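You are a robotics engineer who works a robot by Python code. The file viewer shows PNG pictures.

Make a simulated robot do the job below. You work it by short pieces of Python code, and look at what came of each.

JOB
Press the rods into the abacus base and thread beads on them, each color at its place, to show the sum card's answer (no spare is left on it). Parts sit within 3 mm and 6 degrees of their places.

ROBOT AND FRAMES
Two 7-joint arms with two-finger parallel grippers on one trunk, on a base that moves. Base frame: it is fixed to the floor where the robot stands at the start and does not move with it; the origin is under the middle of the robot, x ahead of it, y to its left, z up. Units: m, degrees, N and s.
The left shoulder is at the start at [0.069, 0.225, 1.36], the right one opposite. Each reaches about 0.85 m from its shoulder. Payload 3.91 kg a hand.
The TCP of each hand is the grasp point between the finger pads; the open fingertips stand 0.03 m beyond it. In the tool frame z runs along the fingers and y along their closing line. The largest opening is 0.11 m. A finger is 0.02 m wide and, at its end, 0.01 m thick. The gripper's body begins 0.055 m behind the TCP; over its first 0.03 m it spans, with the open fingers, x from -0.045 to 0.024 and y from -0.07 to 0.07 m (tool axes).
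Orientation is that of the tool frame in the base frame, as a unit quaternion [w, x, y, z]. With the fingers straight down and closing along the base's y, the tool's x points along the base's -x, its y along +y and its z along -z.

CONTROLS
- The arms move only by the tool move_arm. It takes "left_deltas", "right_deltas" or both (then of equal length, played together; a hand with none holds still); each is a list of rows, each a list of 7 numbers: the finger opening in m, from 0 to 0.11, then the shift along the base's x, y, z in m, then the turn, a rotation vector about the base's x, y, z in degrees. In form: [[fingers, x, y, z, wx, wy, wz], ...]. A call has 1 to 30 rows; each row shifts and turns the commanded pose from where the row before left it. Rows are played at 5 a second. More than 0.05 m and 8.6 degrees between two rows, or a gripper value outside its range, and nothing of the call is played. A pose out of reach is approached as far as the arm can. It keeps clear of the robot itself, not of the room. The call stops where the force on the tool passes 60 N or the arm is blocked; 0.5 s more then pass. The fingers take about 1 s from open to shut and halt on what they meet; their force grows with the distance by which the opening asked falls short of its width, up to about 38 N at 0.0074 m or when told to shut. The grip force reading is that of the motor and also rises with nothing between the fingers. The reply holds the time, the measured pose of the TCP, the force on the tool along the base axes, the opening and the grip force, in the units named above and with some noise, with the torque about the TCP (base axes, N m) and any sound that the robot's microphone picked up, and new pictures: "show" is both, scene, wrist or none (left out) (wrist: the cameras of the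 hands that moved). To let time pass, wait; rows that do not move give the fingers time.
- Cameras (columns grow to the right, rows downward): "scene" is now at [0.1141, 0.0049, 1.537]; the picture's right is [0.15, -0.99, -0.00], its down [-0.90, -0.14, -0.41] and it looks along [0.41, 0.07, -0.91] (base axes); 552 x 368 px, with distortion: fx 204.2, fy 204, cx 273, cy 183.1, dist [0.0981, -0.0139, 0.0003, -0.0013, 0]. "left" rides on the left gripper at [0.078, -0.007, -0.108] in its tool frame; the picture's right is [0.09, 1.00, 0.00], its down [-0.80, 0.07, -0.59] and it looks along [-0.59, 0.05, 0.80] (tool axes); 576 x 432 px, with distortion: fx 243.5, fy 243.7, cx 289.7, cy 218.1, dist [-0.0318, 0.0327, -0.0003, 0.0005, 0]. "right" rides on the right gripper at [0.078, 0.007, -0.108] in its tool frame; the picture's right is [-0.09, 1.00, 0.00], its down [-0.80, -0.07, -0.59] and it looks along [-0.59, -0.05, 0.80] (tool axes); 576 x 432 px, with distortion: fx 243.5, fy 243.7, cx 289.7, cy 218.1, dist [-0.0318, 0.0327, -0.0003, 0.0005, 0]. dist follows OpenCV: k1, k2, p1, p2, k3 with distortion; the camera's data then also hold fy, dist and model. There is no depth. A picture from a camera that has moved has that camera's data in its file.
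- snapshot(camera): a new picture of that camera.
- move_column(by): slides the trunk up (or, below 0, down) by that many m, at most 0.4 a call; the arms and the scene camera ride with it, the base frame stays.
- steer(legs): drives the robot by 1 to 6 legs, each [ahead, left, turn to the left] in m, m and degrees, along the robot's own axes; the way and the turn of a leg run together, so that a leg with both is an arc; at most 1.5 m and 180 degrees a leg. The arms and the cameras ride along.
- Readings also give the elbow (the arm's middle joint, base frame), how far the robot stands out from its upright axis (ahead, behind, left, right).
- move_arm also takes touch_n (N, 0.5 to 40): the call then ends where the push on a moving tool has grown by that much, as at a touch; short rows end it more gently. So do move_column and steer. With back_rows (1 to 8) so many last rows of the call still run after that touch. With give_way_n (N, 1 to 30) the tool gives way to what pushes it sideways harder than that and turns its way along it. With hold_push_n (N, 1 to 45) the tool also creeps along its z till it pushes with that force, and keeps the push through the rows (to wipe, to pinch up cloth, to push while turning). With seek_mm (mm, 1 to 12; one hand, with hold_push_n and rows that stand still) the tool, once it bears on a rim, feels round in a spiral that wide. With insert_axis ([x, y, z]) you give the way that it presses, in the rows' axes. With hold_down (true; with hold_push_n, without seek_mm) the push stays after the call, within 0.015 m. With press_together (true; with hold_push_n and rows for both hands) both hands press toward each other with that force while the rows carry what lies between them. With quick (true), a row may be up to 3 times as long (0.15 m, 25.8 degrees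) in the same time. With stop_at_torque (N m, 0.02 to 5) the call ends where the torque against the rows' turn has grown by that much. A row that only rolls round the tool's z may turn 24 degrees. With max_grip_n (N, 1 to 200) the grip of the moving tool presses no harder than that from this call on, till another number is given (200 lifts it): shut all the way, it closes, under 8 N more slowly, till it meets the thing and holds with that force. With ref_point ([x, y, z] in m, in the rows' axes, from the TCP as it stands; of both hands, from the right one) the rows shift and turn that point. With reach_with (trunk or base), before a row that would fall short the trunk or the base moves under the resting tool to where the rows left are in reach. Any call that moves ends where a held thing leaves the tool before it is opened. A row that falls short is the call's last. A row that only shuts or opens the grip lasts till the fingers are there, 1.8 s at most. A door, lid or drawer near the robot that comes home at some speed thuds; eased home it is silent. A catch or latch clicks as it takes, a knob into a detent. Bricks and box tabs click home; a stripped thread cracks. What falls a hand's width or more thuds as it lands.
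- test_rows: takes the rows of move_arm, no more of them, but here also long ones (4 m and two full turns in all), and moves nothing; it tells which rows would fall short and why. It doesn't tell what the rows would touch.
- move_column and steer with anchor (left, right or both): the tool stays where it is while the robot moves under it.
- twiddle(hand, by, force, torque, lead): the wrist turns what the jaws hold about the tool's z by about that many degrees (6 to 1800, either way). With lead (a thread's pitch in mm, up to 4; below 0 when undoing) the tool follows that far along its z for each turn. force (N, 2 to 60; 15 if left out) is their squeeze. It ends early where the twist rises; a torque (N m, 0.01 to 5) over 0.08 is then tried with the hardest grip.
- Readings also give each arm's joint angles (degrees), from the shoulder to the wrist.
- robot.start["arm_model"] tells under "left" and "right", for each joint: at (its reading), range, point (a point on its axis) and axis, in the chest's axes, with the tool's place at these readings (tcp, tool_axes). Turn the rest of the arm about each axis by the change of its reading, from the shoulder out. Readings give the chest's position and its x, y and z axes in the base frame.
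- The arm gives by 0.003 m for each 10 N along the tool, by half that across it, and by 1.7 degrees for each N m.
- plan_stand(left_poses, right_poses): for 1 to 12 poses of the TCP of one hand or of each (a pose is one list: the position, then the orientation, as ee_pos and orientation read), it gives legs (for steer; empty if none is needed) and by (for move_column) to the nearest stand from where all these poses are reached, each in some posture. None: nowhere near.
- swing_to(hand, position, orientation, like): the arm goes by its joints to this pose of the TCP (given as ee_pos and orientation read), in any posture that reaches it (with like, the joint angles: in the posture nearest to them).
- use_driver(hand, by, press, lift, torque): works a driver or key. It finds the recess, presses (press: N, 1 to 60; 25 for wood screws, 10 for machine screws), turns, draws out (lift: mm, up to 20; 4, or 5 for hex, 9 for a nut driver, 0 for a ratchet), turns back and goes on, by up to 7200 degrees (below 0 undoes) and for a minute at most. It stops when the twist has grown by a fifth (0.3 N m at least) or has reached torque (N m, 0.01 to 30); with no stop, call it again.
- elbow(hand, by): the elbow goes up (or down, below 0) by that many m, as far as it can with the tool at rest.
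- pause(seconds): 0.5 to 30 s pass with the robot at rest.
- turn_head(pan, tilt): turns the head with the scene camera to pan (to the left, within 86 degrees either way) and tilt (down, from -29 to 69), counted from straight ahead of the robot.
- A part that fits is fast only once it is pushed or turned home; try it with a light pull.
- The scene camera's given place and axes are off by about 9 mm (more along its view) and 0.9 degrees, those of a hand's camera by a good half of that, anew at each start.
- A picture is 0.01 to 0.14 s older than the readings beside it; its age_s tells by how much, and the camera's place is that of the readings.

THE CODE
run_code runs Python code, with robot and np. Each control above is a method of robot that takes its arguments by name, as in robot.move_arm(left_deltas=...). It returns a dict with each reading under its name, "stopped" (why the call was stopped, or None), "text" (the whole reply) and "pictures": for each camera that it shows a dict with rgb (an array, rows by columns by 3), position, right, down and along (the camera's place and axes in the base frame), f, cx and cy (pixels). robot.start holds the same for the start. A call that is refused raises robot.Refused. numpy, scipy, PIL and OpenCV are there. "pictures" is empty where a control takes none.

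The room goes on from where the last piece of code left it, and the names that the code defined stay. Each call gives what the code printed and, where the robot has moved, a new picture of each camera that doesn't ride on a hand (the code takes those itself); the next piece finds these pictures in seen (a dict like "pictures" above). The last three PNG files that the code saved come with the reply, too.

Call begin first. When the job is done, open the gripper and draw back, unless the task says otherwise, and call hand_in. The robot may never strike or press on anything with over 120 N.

Request:
begin()

```text
The code runs in /workdir/runs/start0.
clock: 0.0
left_ee_pos: [0.4068, 0.1732, 0.8689]
left_orientation: [0.0, 0.0, 1.0, 0.001]
left_contact_force: [0.1, -0.4, -1.0]
left_torque: [0.02, -0.04, 0.01]
left_grip_width: 0.1097
left_finger_force: 0.0
left_joint angles: [-7.6, 1.2, -8.8, 100.6, 2.8, -92.9, 6.1]
left_elbow: [0.0491, 0.2266, 1.0607]
right_ee_pos: [0.4254, -0.2284, 0.8622]
right_orientation: [0.0, 0.0, 1.0, 0.0]
right_contact_force: [0.6, 0.4, 0.1]
right_torque: [0.01, -0.02, 0.02]
right_grip_width: 0.1099
right_finger_force: 0.0
right_joint angles: [36.2, 42.6, -58.3, 86.8, -76.6, -35.9, 118.8]
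right_elbow: [0.2152, -0.4186, 1.178]
trunk travel left (down, up): [-0.855, 0.085]
robot x, y, heading: [0.0021, -0.0031, -0.1]
stands out: [0.505, 0.265, 0.279, 0.499]
chest position: [-0.0002, -0.0043, 1.36]
chest axes: [[1.0, 0.0005, 0.0], [-0.0005, 1.0, 0.0032], [0.0, -0.0032, 1.0]]
head pan, tilt: [8.6, 65.6]
at 0 s; pictures: scene
```

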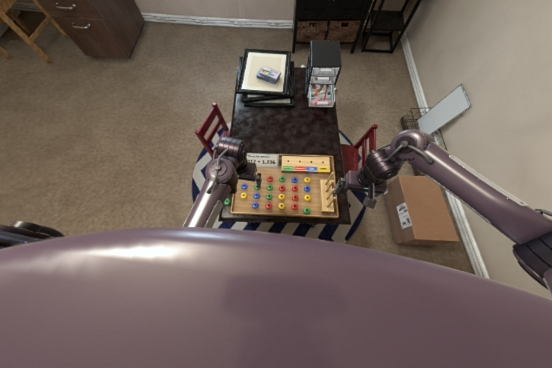

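```python
import numpy as np, cv2
from PIL import Image
print(robot.start.keys())
print(robot.start['arm_model'])
def save(p,name,scale=1,crop=None):
    im=Image.fromarray(p['rgb'])
    if crop: im=im.crop(crop)
    if scale!=1: im=im.resize((int(im.width*scale),int(im.height*scale)),Image.LANCZOS)
    im.save(name)
r=robot.snapshot(camera='left'); print(r.keys()); pl=r['pictures']['left']; print({k:v for k,v in pl.items() if k!='rgb'})
r=robot.snapshot(camera='right'); pr=r['pictures']['right']
r=robot.snapshot(camera='scene'); ps=r['pictures']['scene'];print({k:v for k,v in ps.items() if k!='rgb'})
save(pl,'l.png',2);save(pr,'r.png',2);save(ps,'s.png',6,(200,130,380,240))
```

```text
dict_keys(['stopped', 'text', 'clock', 'left_ee_pos', 'left_orientation', 'left_contact_force', 'left_torque', 'left_grip_width', 'left_finger_force', 'left_joint angles', 'left_elbow', 'right_ee_pos', 'right_orientation', 'right_contact_force', 'right_torque', 'right_grip_width', 'right_finger_force', 'right_joint angles', 'right_elbow', 'trunk travel left (down, up)', 'robot x, y, heading', 'stands out', 'chest position', 'chest axes', 'head pan, tilt', 'pictures', 'arm_model'])
{'left': {'at': [-7.59, 1.19, -8.75, 100.56, 2.78, -92.86, 6.06], 'range': [[-66.0, 170.0], [-23.0, 147.0], [-147.0, 147.0], [2.0, 144.0], [-84.0, 84.0], [-115.0, 115.0], [-172.0, 172.0]], 'point': [[0.07, 0.1594, -0.0007], [0.07, 0.2294, -0.0009], [0.0581, 0.2309, -0.0901], [0.05, 0.2316, -0.3009], [0.3322, 0.1877, -0.3064], [0.4067, 0.1798, -0.3026], [0.4067, 0.1795, -0.3576]], 'axis': [[0.0, -1.0, 0.0032], [0.9912, -0.0004, -0.1321], [0.1321, -0.0176, 0.9911], [-0.1535, -0.9881, 0.0029], [-0.0497, 0.0107, 0.9987], [-0.1054, -0.9944, 0.0054], [0.0, 0.0054, 1.0]], 'slides': [False, False, False, False, False,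 False, False], 'tcp': [0.4067, 0.1788, -0.4926], 'tool_axes': [[-1.0, -0.0002, 0.0], [-0.0002, 1.0, -0.0054], [0.0, -0.0054, -1.0]]}, 'right': {'at': [36.17, 42.64, -58.35, 86.8, -76.64, -35.87, 118.84], 'range': [[-66.0, 170.0], [-23.0, 147.0], [-147.0, 147.0], [2.0, 144.0], [-84.0, 84.0], [-115.0, 115.0], [-172.0, 172.0]], 'point': [[0.07, -0.1506, 0.0003], [0.07, -0.2206, 0.0006], [0.1091, -0.2818, -0.0527], [0.2155, -0.4119, -0.1801], [0.4476, -0.2589, -0.2461], [0.4264, -0.2208, -0.3071], [0.4264, -0.2211, -0.3621]], 'axis': [[0.0, -1.0, 0.0032], [-0.8073, -0.0019, -0.5902], [0.4341, -0.6793, -0.5917], [0.4775, -0.3835, 0.7906], [0.3908, -0.7132, -0.582], [0.876, 0.4824, -0.0029], [-0.0001, -0.0057, -1.0]], 'slides': [False, False, False, False, False, False, False], 'tcp': [0.4264, -0.2219, -0.4971], 'tool_axes': [[-1.0, 0.0, 0.0001], [0.0, 1.0, -0.0057], [-0.0001, -0.0057, -1.0]]}}
dict_keys(['stopped', 'text', 'taken', 'pictures'])
{'position': array([0.3289, 0.1654, 0.9764]), 'right': array([-0.0901,  0.996 ,  0.0027]), 'down': array([0.8006, 0.0709, 0.5951]), 'along': array([ 0.5925,  0.0558, -0.8037]), 'f': 243.5, 'cx': 289.7, 'cy': 218.1, 'fy': 243.7, 'dist': array([-0.0318,  0.0327, -0.0003,  0.0005,  0.    ]), 'model': 'radial', 'age_s': 0.035}
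{'position': array([0.1141, 0.0049, 1.537 ]), 'right': array([ 0.1506, -0.9886, -0.0032]), 'down': array([-0.9004, -0.1358, -0.4133]), 'along': array([ 0.4081,  0.0651, -0.9106]), 'f': 204.2, 'cx': 273.0, 'cy': 183.1, 'fy': 204.0, 'dist': array([ 0.0981, -0.0139,  0.0003, -0.0013,  0.    ]), 'model': 'radial', 'age_s': 0.025}
at 0 s; pictures: l.png, r.png, s.png
```

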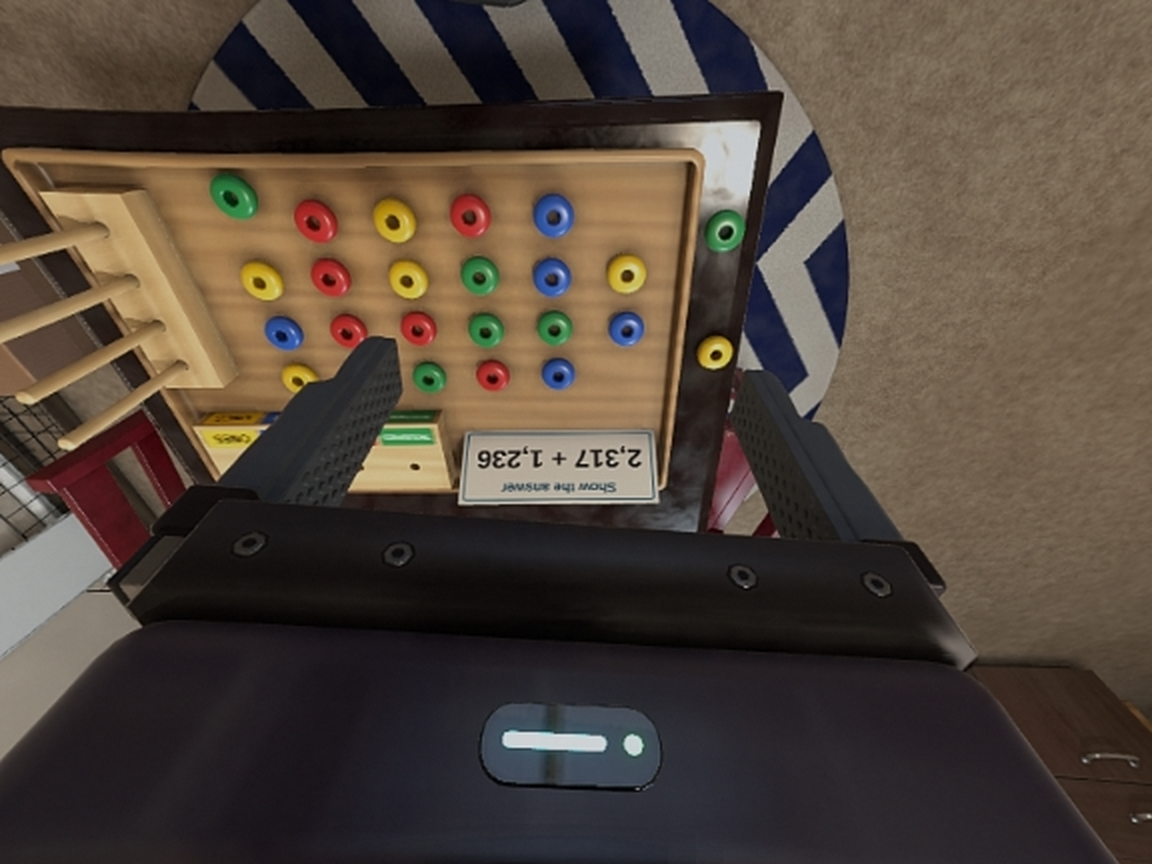

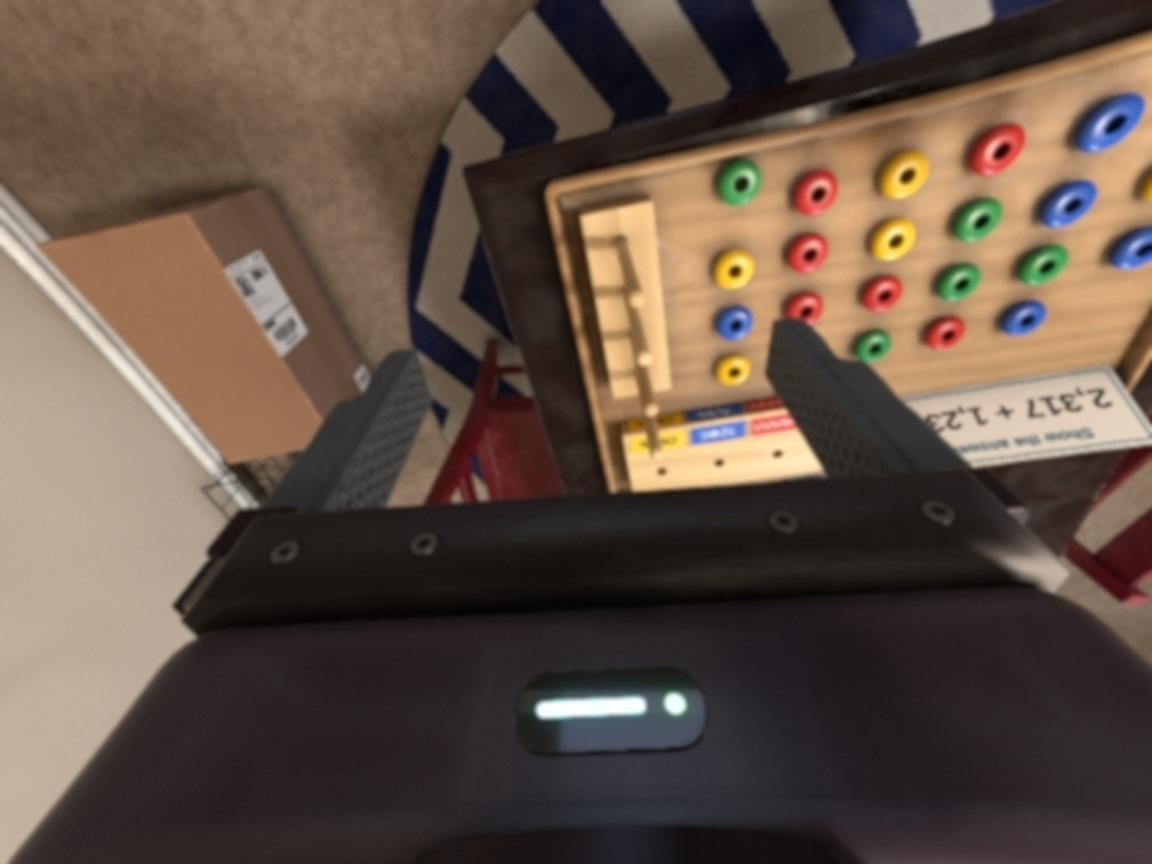

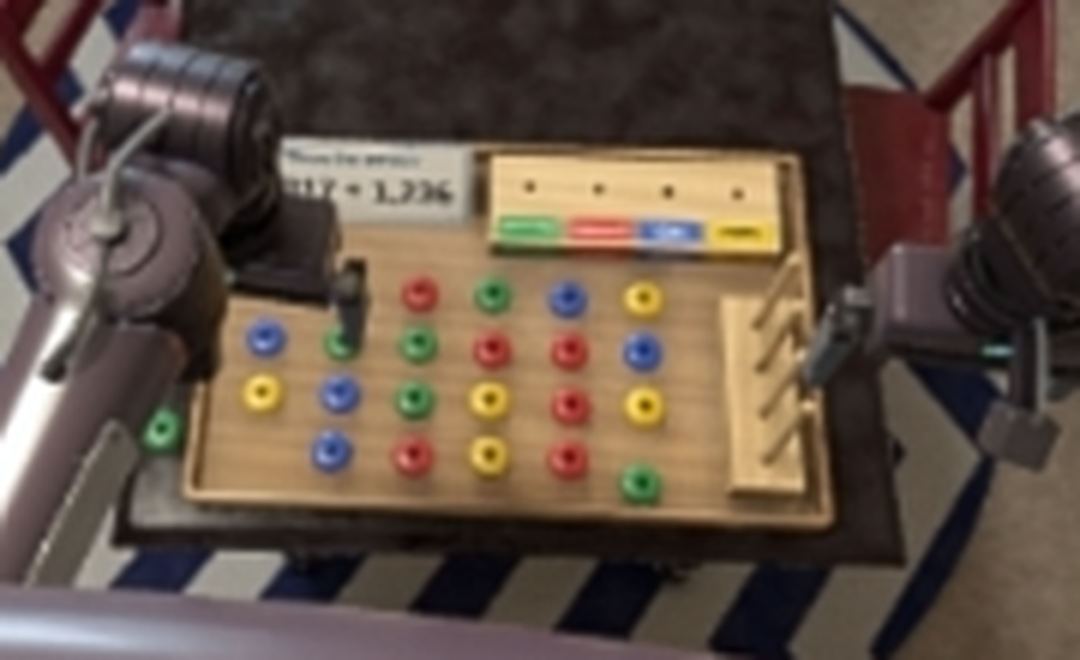

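```python
import time
from scipy.spatial.transform import Rotation as Rot
from scipy.optimize import least_squares
np.set_printoptions(precision=4,suppress=True,linewidth=150)
def Kd(p): return np.array([[p['f'],0,p['cx']],[0,p['fy'],p['cy']],[0,0,1.]]),np.array(p['dist'],float)
def Rc(p): 
    M=np.array([p['right'],p['down'],p['along']]).T
    U,_,V=np.linalg.svd(M); return U@V
def ray(p,uv):
    K,d=Kd(p); n=cv2.undistortPointsIter(np.array(uv,float).reshape(-1,1,2),K,d,None,None,(3,50,1e-9)).reshape(2)
    v=Rc(p)@np.array([n[0],n[1],1]); return np.array(p['position']),v/np.linalg.norm(v)
def onz(p,uv,z):
    o,v=ray(p,uv); return o+v*(z-o[2])/v[2]
def proj(p,X):
    K,d=Kd(p); X=np.array(X,float).reshape(-1,3); Xc=(X-p['position'])@Rc(p)
    return cv2.projectPoints(Xc,np.zeros(3),np.zeros(3),K,d)[0].reshape(-1,2)
def tri(obs):
    A=np.zeros((3,3));b=np.zeros(3)
    for p,uv in obs:
        o,v=ray(p,uv);M=np.eye(3)-np.outer(v,v);A+=M;b+=M@o
    X=np.linalg.solve(A,b); return X,[np.round(proj(p,X)[0]-uv,1) for p,uv in obs]
for a,b in [((231,198),(741,183)),((314,221),(816,193)),((394,221),(906,176)),((469,217),(1000,150)),((553,217),(1115,123)),((559,374),(1026,318)),((492,376),(945,333))]:
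    print(tri([(pl,np.array(a)/2-.25),(pr,np.array(b)/2-.25)]))
print(tri([(pl,np.array((66,443))/2-.25),(pr,np.array((652,410))/2-.25)]))
print(tri([(pl,np.array((22,397))/2-.25),(pr,np.array((646,358))/2-.25)]))
```

```text
(array([ 0.4255, -0.1017,  0.5551]), [array([-0.8, -3.1]), array([0. , 3.1])])
(array([ 0.4377, -0.0418,  0.5529]), [array([-0.5, -2.6]), array([-0.1,  2.7])])
(array([0.4318, 0.0237, 0.5538]), [array([-0.3, -2.6]), array([-0.3,  2.8])])
(array([0.4223, 0.085 , 0.5551]), [array([-0.2, -3.1]), array([-0.8,  3.6])])
(array([0.416 , 0.1527, 0.556 ]), [array([-0. , -3.2]), array([-1.4,  4.2])])
(array([0.5602, 0.167 , 0.5543]), [array([ 0. , -2.4]), array([0. , 2.6])])
(array([0.5688, 0.1014, 0.5534]), [array([ 0. , -2.3]), array([0.1, 2.5])])
(array([ 0.5577, -0.1828,  0.6873]), [array([ -1.3, -12.8]), array([ 2.4, 12.5])])
(array([ 0.5161, -0.1868,  0.69  ]), [array([ -4. , -15.3]), array([ 2.9, 14.7])])
at 0 s; pictures: none, as the robot has not moved
```

```python
r=robot.turn_head(pan=-70,tilt=60); p1=r['pictures']['scene']; save(p1,'a.png',2)
r=robot.turn_head(pan=0,tilt=65); p2=r['pictures']['scene']; save(p2,'b.png',2)
print(onz(pl,(391,46),0.535),onz(pl,(350,262),0.535))
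for uv in [(415,467)]: print(onz(pl,np.array(uv)/2,0.565))
for uv in [(661,470),(719,462),(778,453)]: print(onz(pr,np.array(uv)/2,0.565))
q=[0,0,1,0]
print(robot.plan_stand(left_poses=[[0.68,-0.17,0.72]+q,[0.68,0.03,0.72]+q,[0.42,-0.19,0.7]+q,[0.42,0.16,0.58]+q,[0.52,0.24,0.58]+q,[0.57,-0.1,0.58]+q,[0.68,-0.17,0.80]+q])['text'])
```

```text
[0.324  0.3174 0.535 ] [0.7825 0.3658 0.535 ]
[0.6904 0.0167 0.565 ]
[ 0.6974 -0.1614  0.565 ]
[ 0.6916 -0.0992  0.565 ]
[ 0.6847 -0.0374  0.565 ]
legs: [[0.075, -0.075, 0.0], [0.0, 0.0, -30.0]]
by: -0.3
at 4 s; pictures: scene, a.png, b.png
```

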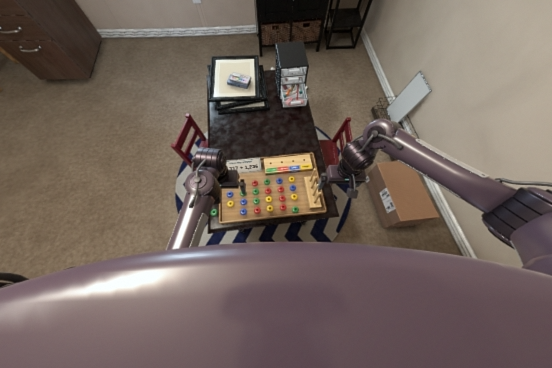

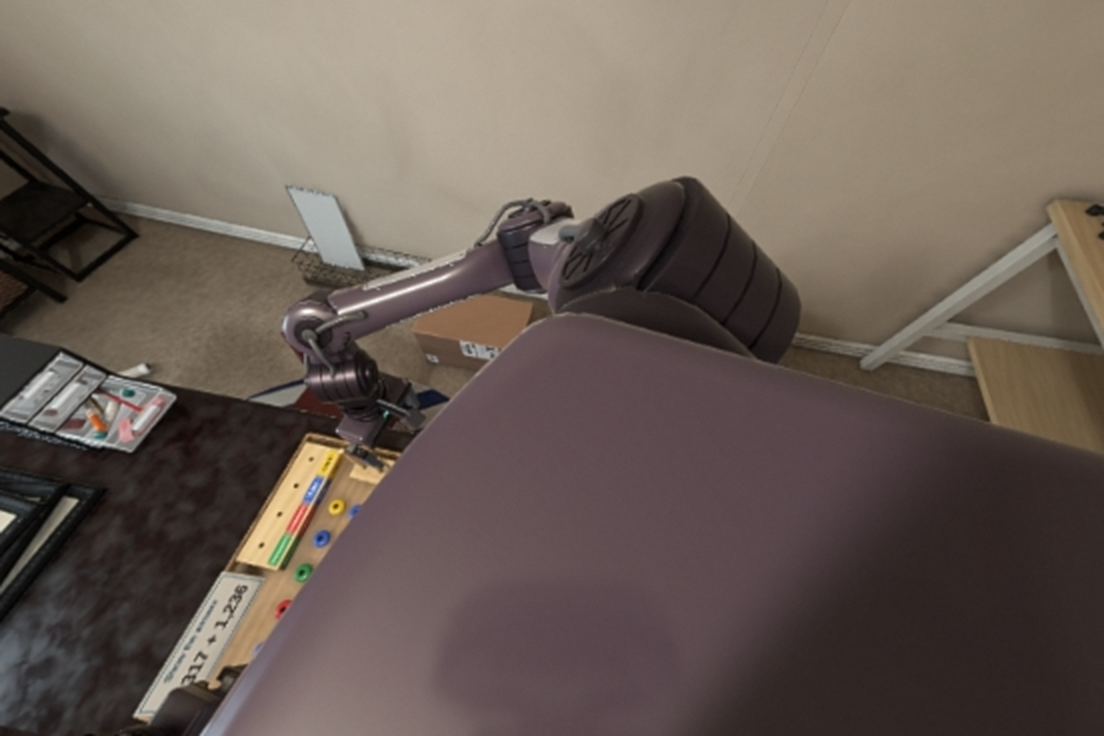

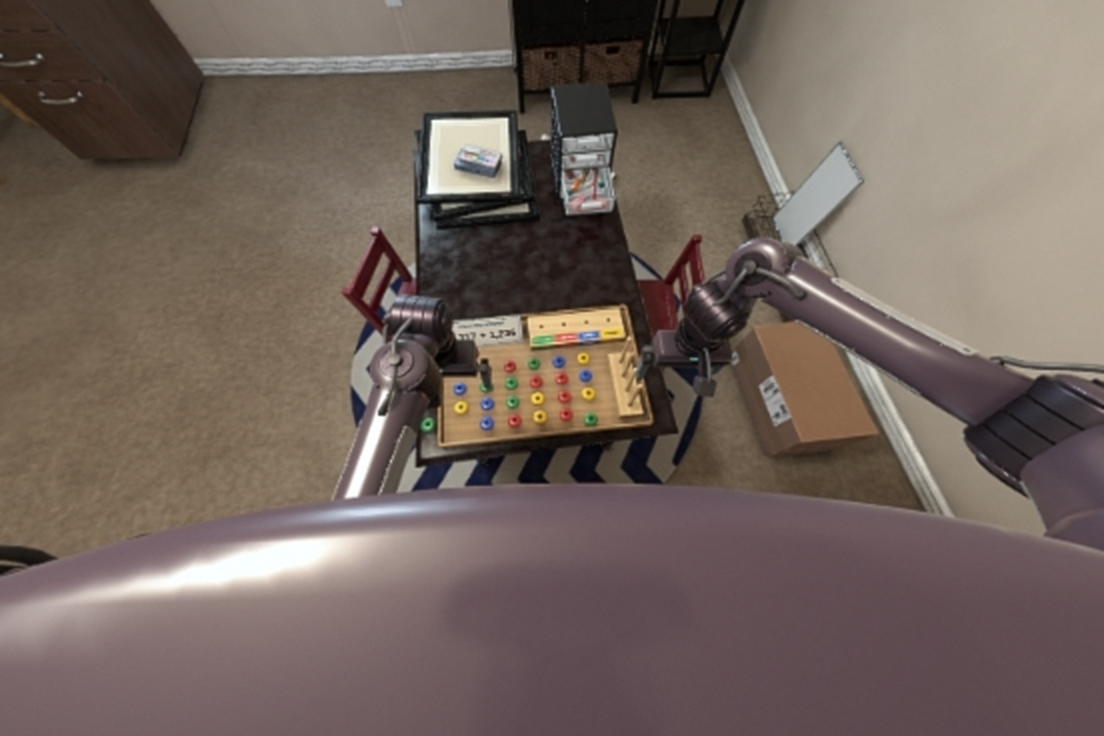

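```python
r=robot.steer(legs=[[0.04,-0.2,0]]); print(r['text'])
r=robot.move_column(by=-0.22,anchor='both'); print(r['text'])
S=r
```

```text
clock: 6.0
left_ee_pos: [0.447, -0.0287, 0.8699]
left_orientation: [-0.001, 0.0, 1.0, 0.002]
left_contact_force: [-0.2, -0.5, 0.3]
left_torque: [0.03, -0.01, 0.01]
left_grip_width: 0.1097
left_finger_force: 0.0
left_joint angles: [-6.4, -0.2, -5.6, 98.2, 1.9, -92.4, 3.6]
left_elbow: [0.0977, 0.0221, 1.0611]
right_ee_pos: [0.4673, -0.4264, 0.8629]
right_orientation: [-0.001, -0.001, 1.0, 0.002]
right_contact_force: [0.1, 0.3, 0.0]
right_torque: [-0.02, 0.0, 0.0]
right_grip_width: 0.1099
right_finger_force: 0.0
right_joint angles: [37.8, 39.7, -59.1, 84.0, -78.0, -36.9, 119.6]
right_elbow: [0.2647, -0.6008, 1.1742]
trunk travel left (down, up): [-0.855, 0.085]
robot x, y, heading: [0.0407, -0.1998, 0.0]
stands out: [0.508, 0.267, 0.264, 0.505]
chest position: [0.0306, -0.2228, 1.3614]
chest axes: [[1.0, 0.0006, 0.0071], [-0.0007, 0.9998, 0.0185], [-0.007, -0.0185, 0.9998]]
head pan, tilt: [-0.1, 64.9]
clock: 7.0
left_ee_pos: [0.4399, -0.0262, 0.8703]
left_orientation: [0.001, -0.004, 1.0, 0.0]
left_contact_force: [0.4, -1.3, 0.2]
left_torque: [0.02, 0.0, -0.01]
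left_grip_width: 0.1097
left_finger_force: 0.1
left_joint angles: [-6.8, -0.3, -5.3, 100.5, -0.1, -94.2, 5.3]
left_elbow: [0.0908, 0.0207, 1.0493]
left hand out of reach, approached as far as the arm can: row 1
right_ee_pos: [0.4645, -0.425, 0.8663]
right_orientation: [0.002, -0.003, 1.0, 0.001]
right_contact_force: [-0.2, 0.1, 0.3]
right_torque: [0.01, 0.0, 0.0]
right_grip_width: 0.1099
right_finger_force: 0.0
right_joint angles: [38.4, 40.3, -58.3, 86.1, -80.6, -36.6, 122.0]
right_elbow: [0.2672, -0.6059, 1.1654]
trunk travel left (down, up): [-0.842, 0.098]
robot x, y, heading: [0.0398, -0.2009, 0.2]
stands out: [0.506, 0.268, 0.264, 0.505]
chest position: [0.0236, -0.2215, 1.3501]
chest axes: [[0.9999, 0.0049, 0.0105], [-0.0051, 0.9999, 0.0164], [-0.0105, -0.0165, 0.9998]]
head pan, tilt: [-0.1, 64.9]
at 7 s; pictures: scene
```

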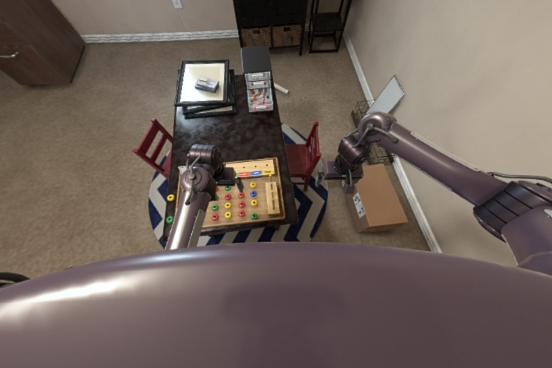

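```python
def q2R(q): return Rot.from_quat([q[1],q[2],q[3],q[0]])
def R2q(R): q=R.as_quat(); return [q[3],q[0],q[1],q[2]]
DOWN=q2R([0,0,1,0])
def ori(yaw=0,pitch=0,roll=0):
    # pitch>0: fingers point forward
    return Rot.from_euler('z',yaw,degrees=True)*Rot.from_euler('y',-pitch,degrees=True)*DOWN*Rot.from_euler('z',roll,degrees=True)
G={'left':0.11,'right':0.11}
def st():
    global S
    S=robot.pause(seconds=0.5); return S
def pose(h='left',s=None):
    s=s or S; return np.array(s[h+'_ee_pos']),q2R(s[h+'_orientation'])
def mkrows(dp,dr,g,step=0.03,rstep=6,hold=0,ease=True):
    n=int(max(1,np.ceil(np.linalg.norm(dp)/step),np.ceil(np.linalg.norm(dr)/rstep)))
    w=np.ones(n)
    if ease and n>=2: w=np.r_[0.5,np.ones(n-1),0.5]
    w=w/w.sum()
    return [[g,*(np.array(dp)*k),*(np.array(dr)*k)] for k in w]+[[g,0,0,0,0,0,0]]*hold
def mv(rows,h='left',**kw):
    global S
    rows=[[float(x) for x in r] for r in rows]
    for i in range(0,len(rows),30):
        S=robot.move_arm(**{h+'_deltas':rows[i:i+30]},**kw)
        G[h]=rows[i:i+30][-1][0]
        if S['stopped']: print('STOP:',S['stopped']); break
        for l in S['text'].split('\n'):
            if 'reach' in l or 'sound' in l or 'heard' in l: print('  !',l)
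    return S
def brief(h='left'):
    p,R=pose(h); print(h,'t',S['clock'],'p',p,'z',R.as_matrix()[:,2],'F',S[h+'_contact_force'],'T',S[h+'_torque'],'w',S[h+'_grip_width'],'gf',S[h+'_finger_force'],'q',S[h+'_joint angles'])
def delta(P,R,h='left'):
    p,R0=pose(h); 
    return np.array(P)-p,(np.zeros(3) if R is None else np.degrees((R*R0.inv()).as_rotvec()))
def goto(P,R=None,g=None,h='left',step=0.03,rstep=6,hold=1,**kw):
    dp,dr=delta(P,R,h); return mv(mkrows(dp,dr,G[h] if g is None else g,step,rstep,hold),h,**kw)
def test(P,R,h='left'):
    dp,dr=delta(P,R,h); rows=[[float(x) for x in r] for r in mkrows(dp,dr,G[h])]
    print(robot.test_rows(**{h+'_deltas':rows})['text'])
def snap(c='left'):
    p=robot.snapshot(camera=c)['pictures'][c]; return p
st(); print(S['text'])
goto([0.42,-0.47,0.98],ori(),h='right'); brief('right')
goto([0.52,-0.03,0.92],ori()); brief()
S=robot.move_column(by=-0.12); print(S['text'])
p=snap(); save(p,'a.png',2)
```

```text
clock: 7.5
left_ee_pos: [0.4434, -0.0252, 0.8705]
left_orientation: [-0.001, -0.002, 1.0, 0.0]
left_contact_force: [0.4, -0.1, 0.3]
left_mean force: [0.31, -0.15, -0.11]
left_torque: [-0.02, 0.02, -0.01]
left_grip_width: 0.1097
left_finger_force: 0.0
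left_joint angles: [-6.4, -0.3, -5.5, 100.1, 0.0, -94.3, 5.5]
left_elbow: [0.0945, 0.0238, 1.0477]
right_ee_pos: [0.4671, -0.4241, 0.8638]
right_orientation: [0.0, -0.003, 1.0, 0.001]
right_contact_force: [0.0, 1.0, -0.4]
right_mean force: [-0.27, -0.1, -0.08]
right_torque: [0.04, -0.03, -0.03]
right_grip_width: 0.1099
right_finger_force: 0.1
right_joint angles: [38.5, 40.2, -58.3, 85.5, -80.4, -36.5, 121.5]
right_elbow: [0.269, -0.6017, 1.17]
trunk travel left (down, up): [-0.842, 0.098]
robot x, y, heading: [0.0403, -0.1982, 0.2]
stands out: [0.508, 0.268, 0.264, 0.503]
chest position: [0.0262, -0.2194, 1.3495]
chest axes: [[0.9999, 0.0035, 0.0096], [-0.0036, 0.9999, 0.0151], [-0.0095, -0.0152, 0.9998]]
head pan, tilt: [-0.1, 64.9]
right t 9.9 p [ 0.4201 -0.4702  0.9784] z [ 0.002  0.002 -1.   ] F [0.9, -0.2, -0.3] T [0.04, -0.01, -0.01] w 0.1099 gf 0.1 q [67.0, 60.8, -83.6, 112.7, -82.4, -15.5, 140.3]
left t 12.4 p [ 0.5205 -0.0272  0.9201] z [ 0.002 -0.    -1.   ] F [-0.2, 0.5, 0.0] T [-0.03, 0.04, -0.03] w 0.1097 gf 0.1 q [11.7, -8.1, 9.5, 88.7, -42.8, -103.0, 33.9]
clock: 14.4
left_ee_pos: [0.5212, -0.0267, 0.8021]
left_orientation: [0.001, 0.002, 1.0, 0.0]
left_contact_force: [-0.3, -0.5, -0.5]
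left_torque: [-0.01, -0.01, -0.02]
left_grip_width: 0.1097
left_finger_force: 0.1
left_joint angles: [12.0, -8.6, 10.1, 88.5, -45.7, -103.4, 36.3]
left_elbow: [0.1866, -0.0137, 0.9389]
right_ee_pos: [0.4212, -0.4699, 0.8591]
right_orientation: [0.001, -0.002, 1.0, 0.001]
right_contact_force: [-0.2, -0.4, -0.7]
right_torque: [0.01, -0.03, 0.02]
right_grip_width: 0.1099
right_finger_force: 0.0
right_joint angles: [67.5, 61.5, -84.2, 113.4, -82.2, -15.5, 140.5]
right_elbow: [0.2652, -0.6745, 1.1676]
trunk travel left (down, up): [-0.722, 0.218]
robot x, y, heading: [0.0404, -0.198, 0.3]
stands out: [0.533, 0.268, 0.268, 0.568]
chest position: [0.0273, -0.219, 1.2279]
chest axes: [[0.9999, 0.0043, 0.0101], [-0.0045, 0.9999, 0.0164], [-0.01, -0.0164, 0.9998]]
head pan, tilt: [-0.1, 64.9]
at 14 s; pictures: scene, a.png
```

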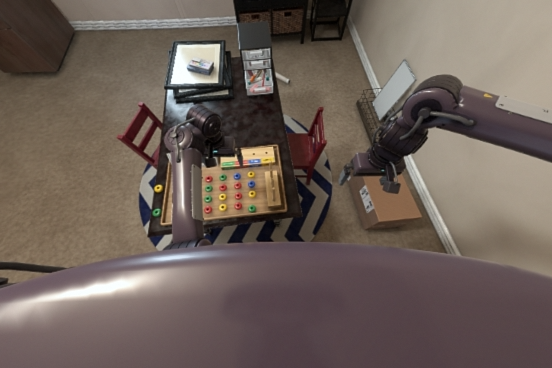

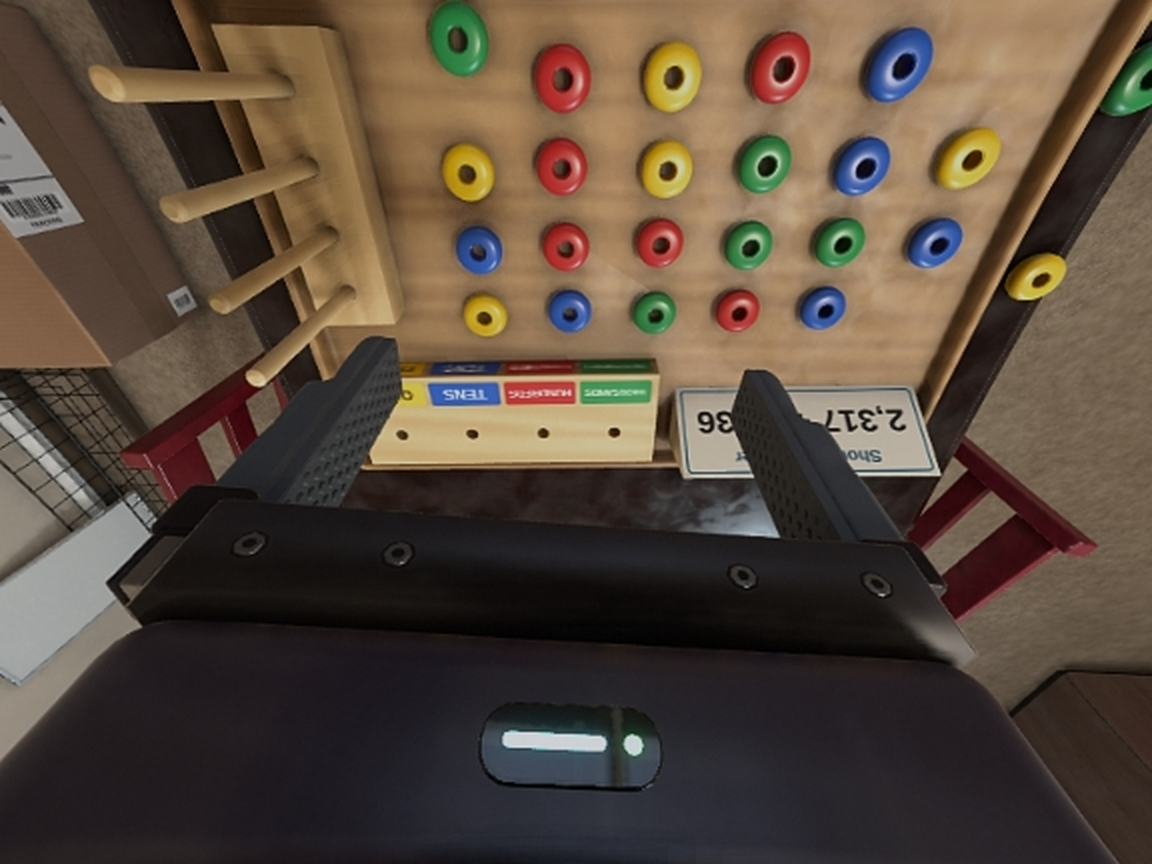

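```python
V=[]
def view(h='left',keep=True):
    st(); p=snap(h); p['tp'],p['tR']=pose(h); p['w']=S[h+'_grip_width']
    if keep: V.append(p)
    return p
p0=view()
for a,b in [((66,443),(257,377)),((22,397),(222,302))]:
    print(tri([(pl,np.array(a)/2-.25),(p0,np.array(b)/2-.25)]))
goto([0.42,-0.47,0.96],ori(),h='right')
goto([0.52,-0.03,0.84],ori(pitch=10)); 
S=robot.move_column(by=-0.06); brief()
for P,yaw,pit in [([0.45,0.05,0.76],0,0),([0.48,0.08,0.74],-35,10),([0.46,-0.07,0.78],35,10),([0.44,0.0,0.76],0,25),([0.60,-0.06,0.77],0,0),([0.58,0.05,0.72],-30,0),([0.52,0.02,0.70],0,-10)]:
    goto(P,ori(yaw,pit)); p=view(); brief()
def sheet(ps,name,cols=2,crop=(0,0,576,300),scale=1.5):
    ims=[Image.fromarray(p['rgb'] if isinstance(p,dict) else p).crop(crop) for p in ps]
    w,h=int(ims[0].width*scale),int(ims[0].height*scale); rows=-(-len(ims)//cols)
    o=Image.new('RGB',(w*cols,h*rows))
    for i,m in enumerate(ims): o.paste(m.resize((w,h),Image.LANCZOS),((i%cols)*w,(i//cols)*h))
    o.save(name)
sheet(V[:4],'a.png');sheet(V[4:],'b.png')
```

```text
(array([ 0.5817, -0.1923,  0.688 ]), [array([0.4, 0.5]), array([-0.4, -0.7])])
(array([ 0.5402, -0.194 ,  0.6912]), [array([0.8, 0.6]), array([-0.8, -0.9])])
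left t 19.4 p [ 0.523  -0.0313  0.7782] z [ 0.1694 -0.0062 -0.9855] F [1.0, -0.7, 0.1] T [-0.02, 0.04, -0.02] w 0.1097 gf 0.1 q [7.8, -8.7, 8.2, 99.4, -45.7, -100.0, 36.6]
  ! left hand out of reach, approached as far as the arm can: row 2 (row 2: the arm would meet the robot's body; short by 0.021 m and 2.0 degrees)
left t 20.7 p [ 0.5093 -0.0146  0.7736] z [ 0.1437 -0.0041 -0.9896] F [-0.3, -0.5, -0.7] T [-0.02, -0.02, 0.01] w 0.1097 gf 0.1 q [6.2, -9.7, 11.0, 101.0, -45.9, -101.4, 33.8]
  ! left hand out of reach, approached as far as the arm can: row 1 (row 1: the arm would meet the robot's body; short by 0.009 m and 3.0 degrees)
left t 21.5 p [ 0.5093 -0.0146  0.7735] z [ 0.1437 -0.0041 -0.9896] F [-0.8, 0.1, -0.3] T [0.02, -0.01, -0.02] w 0.1097 gf 0.1 q [6.2, -9.7, 11.0, 101.0, -45.9, -101.4, 33.8]
left t 24.5 p [ 0.4607 -0.0702  0.7824] z [ 0.1391  0.1023 -0.985 ] F [0.1, 0.5, 0.4] T [-0.03, 0.01, 0.0] w 0.1097 gf 0.1 q [-1.5, -2.2, -8.7, 110.0, -35.4, -104.8, 77.2]
left t 27.8 p [ 0.4391 -0.0011  0.7583] z [ 0.4198 -0.0035 -0.9076] F [0.3, 0.0, -1.1] T [-0.02, 0.01, 0.0] w 0.1097 gf 0.0 q [-15.6, 17.9, -0.9, 119.7, -50.8, -71.8, 62.1]
left t 31.2 p [ 0.5992 -0.0595  0.7726] z [ 0.008  0.002 -1.   ] F [-0.6, -1.0, -0.1] T [-0.02, -0.02, -0.01] w 0.1097 gf 0.1 q [29.1, -7.4, 6.5, 69.5, -47.3, -102.1, 44.4]
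left t 34.2 p [0.5821 0.0472 0.718 ] z [-0.0067  0.0059 -1.    ] F [-0.3, 0.4, 0.4] T [-0.02, 0.04, -0.01] w 0.1097 gf 0.1 q [28.8, 4.1, 13.2, 61.1, -66.4, -92.6, 23.0]
  ! left hand out of reach, approached as far as the arm can: row 4 (row 4: the arm would meet the robot's body; short by 0.003 m and 2.0 degrees)
left t 37.2 p [0.547  0.0352 0.71  ] z [-0.0957  0.0077 -0.9954] F [0.4, -0.5, -0.2] T [-0.01, 0.0, 0.01] w 0.1097 gf 0.0 q [28.3, -1.4, 21.2, 60.2, -78.4, -102.8, 46.6]
at 37 s; pictures: scene, a.png, b.png
```

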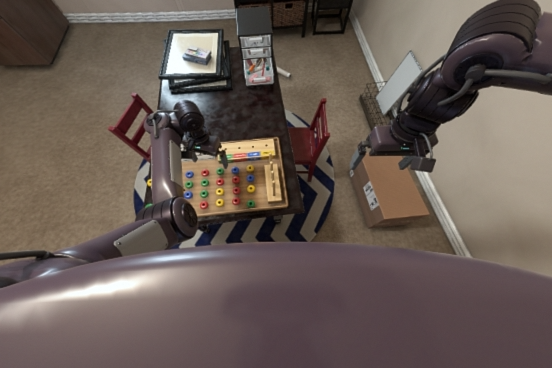

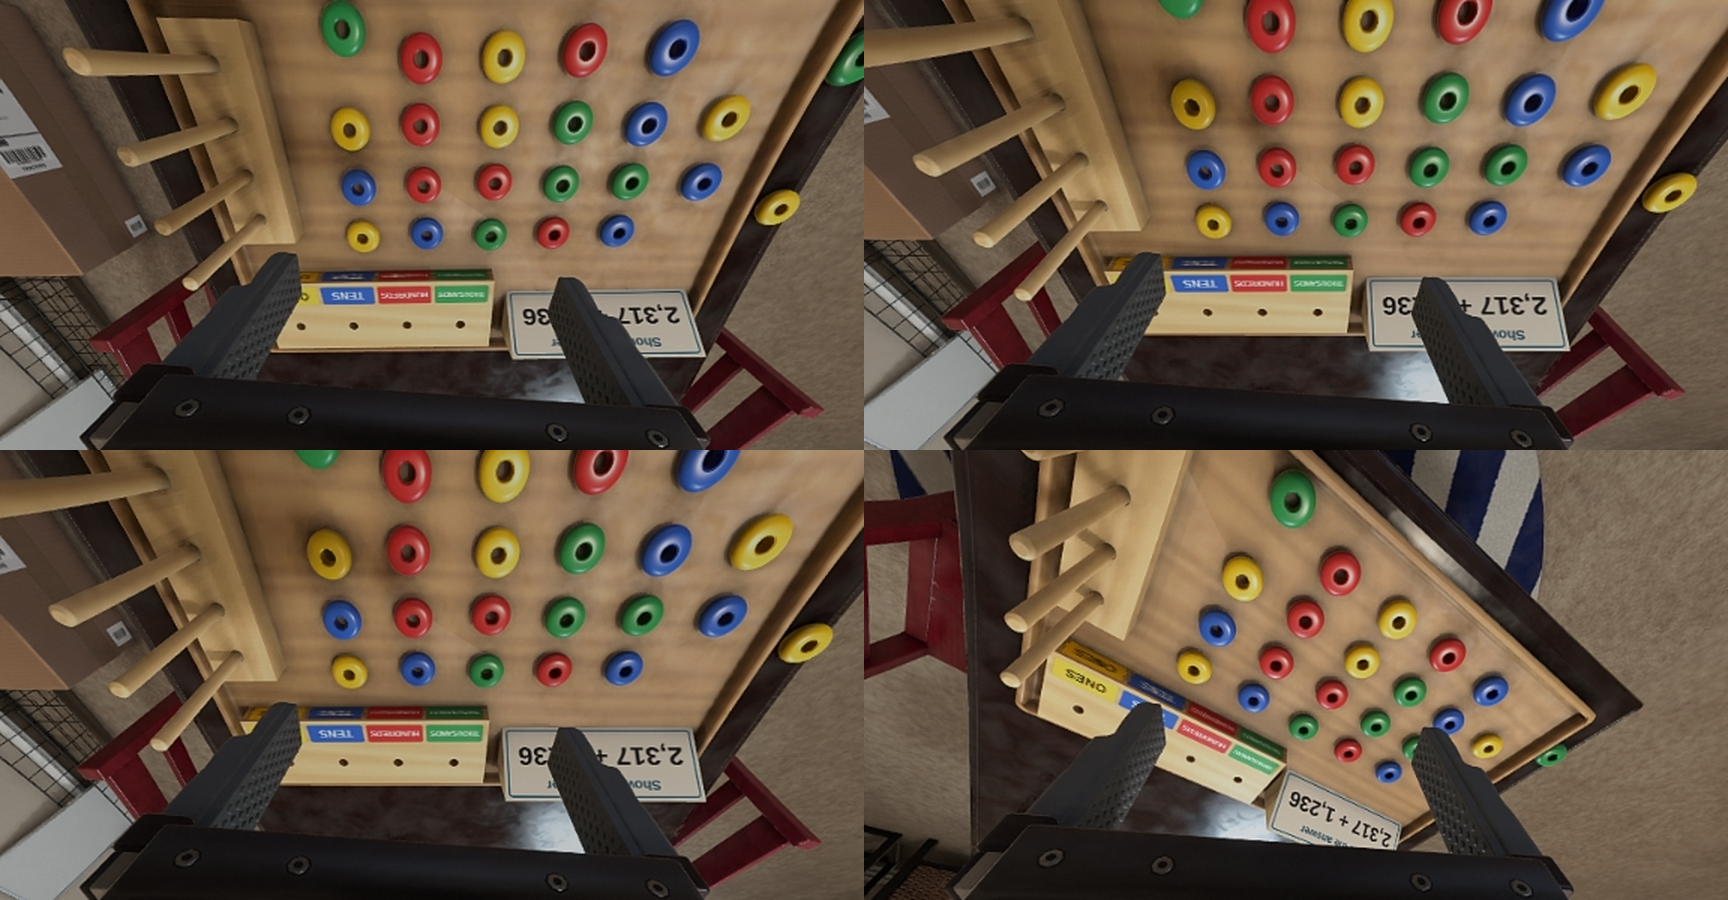

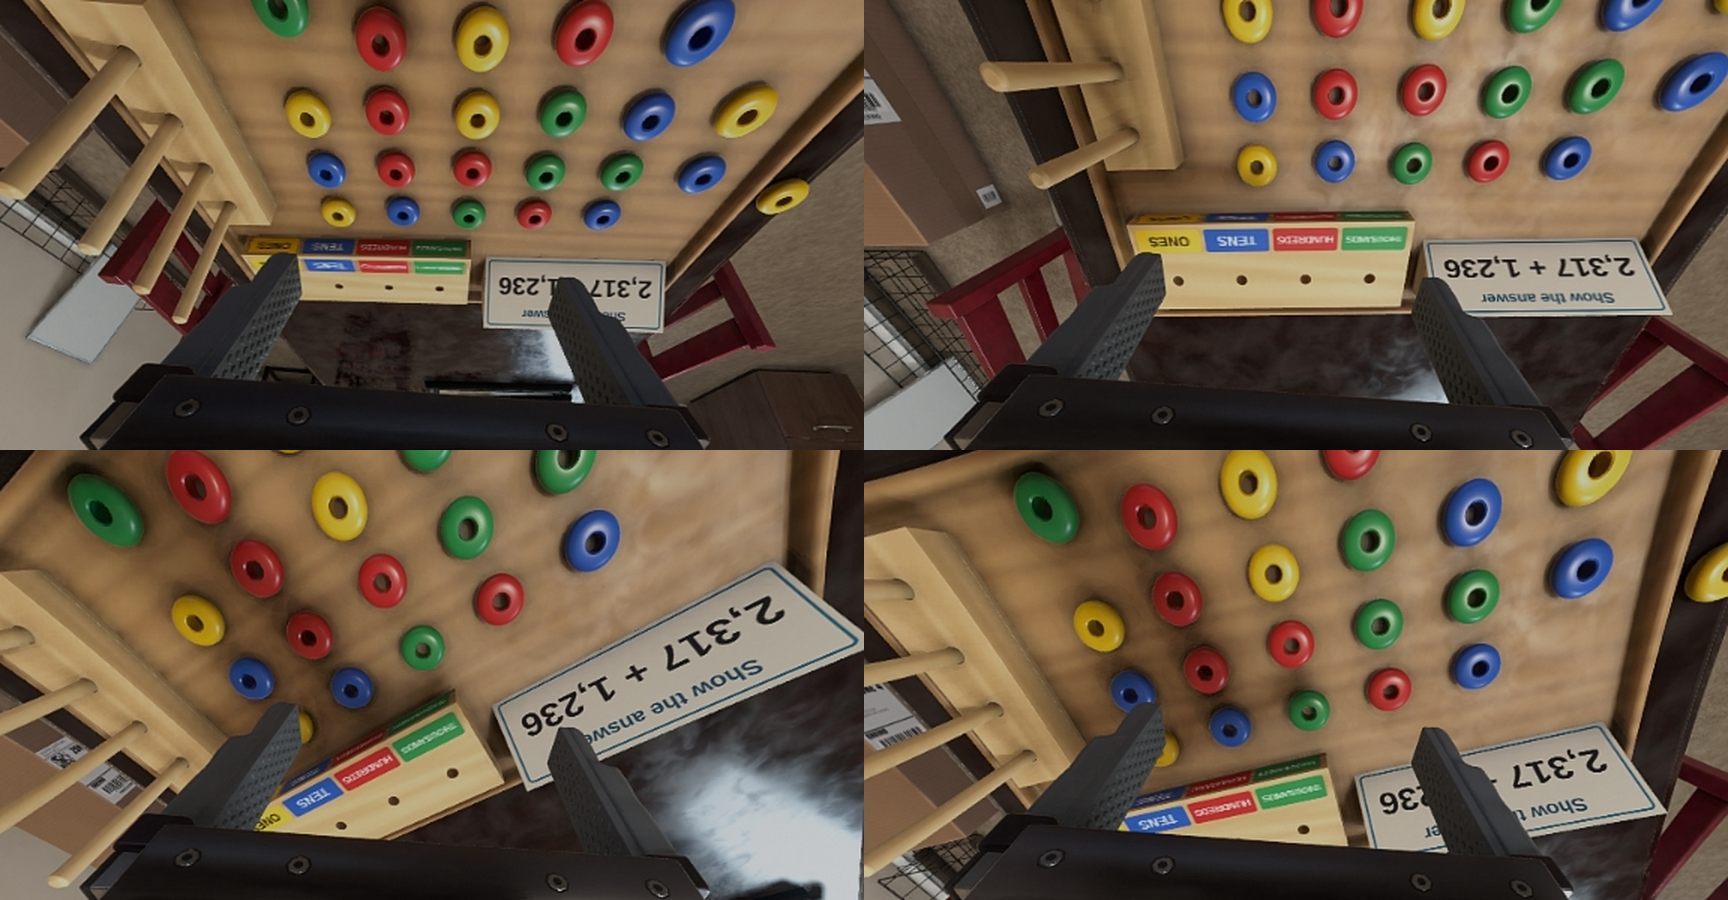

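```python
def masks(rgb):
    f=cv2.GaussianBlur(rgb.astype(np.float32),(0,0),0.6); r,g,b=f[...,0],f[...,1],f[...,2]; s=r+g+b+1
    return {'r':((r-g)/s>0.27)&(g<1.5*b+8)&(r>45),'g':((g-r)/s>0.06)&(g>b*1.05)&(g>22),'b':((b-r)/s>0.10)&(b>g*1.12)&(b>35),'y':((g-b)/s>0.255)&(r>g)&(r<1.6*g)&(r>60)}
def beads2d(p):
    out=[]
    for c,m in masks(p['rgb']).items():
        m=cv2.morphologyEx(m.astype(np.uint8),cv2.MORPH_CLOSE,np.ones((3,3),np.uint8))
        cs,_=cv2.findContours(m,cv2.RETR_EXTERNAL,cv2.CHAIN_APPROX_NONE)
        for k in cs:
            if len(k)<30: continue
            k2=k[:,0]
            if k2.min()<1 or k2[:,0].max()>574: continue
            hull=cv2.convexHull(k); 
            if len(hull)<8: continue
            e=cv2.fitEllipse(hull); A=cv2.contourArea(hull)
            if abs(A/(np.pi/4*e[1][0]*e[1][1])-1)>0.06 or e[1][0]/e[1][1]<0.45: continue
            M=cv2.moments(hull); out.append((c,np.array([M['m10'],M['m01']])/M['m00'],e,k2))
    return out
B={}
for c,uv,e,k in beads2d(V[0]):
    X=onz(V[0],uv,0.548)
    if X[0]<0.62 and abs(X[1])<0.35: B[c+str(sum(n[0]==c for n in B))]=X
print(len(B))
obs=[]
for i,p in enumerate(V):
    for c,uv,e,k in beads2d(p):
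        X=onz(p,uv,0.548)
        n=min((n for n in B if n[0]==c),key=lambda n:np.linalg.norm(B[n]-X))
        if np.linalg.norm(B[n]-X)<0.02: obs.append((i,n,uv))
print(len(obs))
names=list(B)
c0=np.array([0.078,-0.007,-0.108])
def nominal(p):
    return p['tR'].inv().apply(p['position']-p['tp']),p['tR'].inv()*Rot.from_matrix(Rc(p))
for p in V: t,R=nominal(p); print(t,np.degrees(R.as_rotvec()))
def cal(p,x):
    q=dict(p); R=Rot.from_matrix(Rc(p)); q['position']=p['position']+R.apply(x[:3]); M=(R*Rot.from_rotvec(x[3:6])).as_matrix()
    q['right'],q['down'],q['along']=M.T; return q
def res(x):
    Q=[cal(p,x) for p in V]; P=x[6:].reshape(-1,3)
    return np.concatenate([proj(Q[i],P[names.index(n)])[0]-uv for i,n,uv in obs])
x0=np.r_[np.zeros(6),np.array([B[n] for n in names]).ravel()]
o=least_squares(res,x0,loss='soft_l1',f_scale=0.5,x_scale=0.01)
print(o.x[:3],np.degrees(o.x[3:6]),np.std(o.fun),np.median(abs(o.fun)))
for n,X in zip(names,o.x[6:].reshape(-1,3)): print(n,X)
e=o.fun.reshape(-1,2)
for i in range(len(V)): m=[k for k,ob in enumerate(obs) if ob[0]==i]; print(i,len(m),e[m].mean(0),e[m].std(0))
im=V[6]['rgb'].copy(); im=cv2.resize(im,None,fx=3,fy=3,interpolation=cv2.INTER_CUBIC)
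for c,uv,e,k in beads2d(V[6]):
    for u in k: cv2.circle(im,(int(u[0]*3+1),int(u[1]*3+1)),1,(255,255,255))
Image.fromarray(im[:800]).save('a.png')
```

```text
17
102
[ 0.0766 -0.0084 -0.1075] [-29.4252 -27.0313  81.8404]
[ 0.0765 -0.0096 -0.1083] [-29.4721 -26.8874  81.8931]
[ 0.0766 -0.0095 -0.1083] [-29.4585 -26.8862  81.8775]
[ 0.0786 -0.0089 -0.1077] [-29.5614 -27.0321  81.7918]
[ 0.076  -0.0081 -0.1078] [-29.3878 -26.9452  81.8408]
[ 0.0758 -0.0085 -0.1077] [-29.3854 -26.7251  81.8525]
[ 0.0772 -0.0075 -0.1083] [-29.3944 -27.2103  81.9163]
[ 0.0752 -0.0071 -0.1075] [-29.2698 -26.8744  82.0791]
[ 0.0019 -0.0033 -0.0032] [-0.3436  0.4469 -0.2735] 0.34672596980095227 0.18056346964672798
r0 [0.5749 0.1032 0.5476]
r1 [ 0.5398 -0.0341  0.5467]
r2 [0.5307 0.033  0.5465]
r3 [ 0.4891 -0.0406  0.5455]
r4 [ 0.4421 -0.0435  0.5443]
r5 [0.4252 0.0861 0.5449]
g0 [0.5832 0.0392 0.5481]
g1 [0.5262 0.0973 0.5481]
g2 [0.5178 0.1614 0.5495]
g3 [0.4753 0.0928 0.5466]
b0 [ 0.5884 -0.0268  0.5473]
b1 [0.5662 0.1685 0.5495]
b2 [ 0.5482 -0.0962  0.5466]
b3 [0.5128 0.2312 0.5469]
b4 [0.4707 0.1573 0.5465]
b5 [0.4189 0.1548 0.5473]
y0 [ 0.498  -0.1026  0.5445]
0 17 [ 0.1922 -0.0699] [0.1151 0.1432]
1 14 [-0.0187 -0.1142] [0.079  0.1071]
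2 14 [-0.0868 -0.1269] [0.1236 0.1605]
3 10 [-0.4867  0.3731] [0.2132 0.2657]
4 14 [0.4868 0.0396] [0.1911 0.3033]
5 9 [-0.0775 -0.0023] [0.2205 0.1497]
6 10 [0.1189 0.825 ] [0.1177 0.1524]
7 14 [-0.3248 -0.2773] [0.2323 0.2046]
at 37 s; pictures: a.png
```

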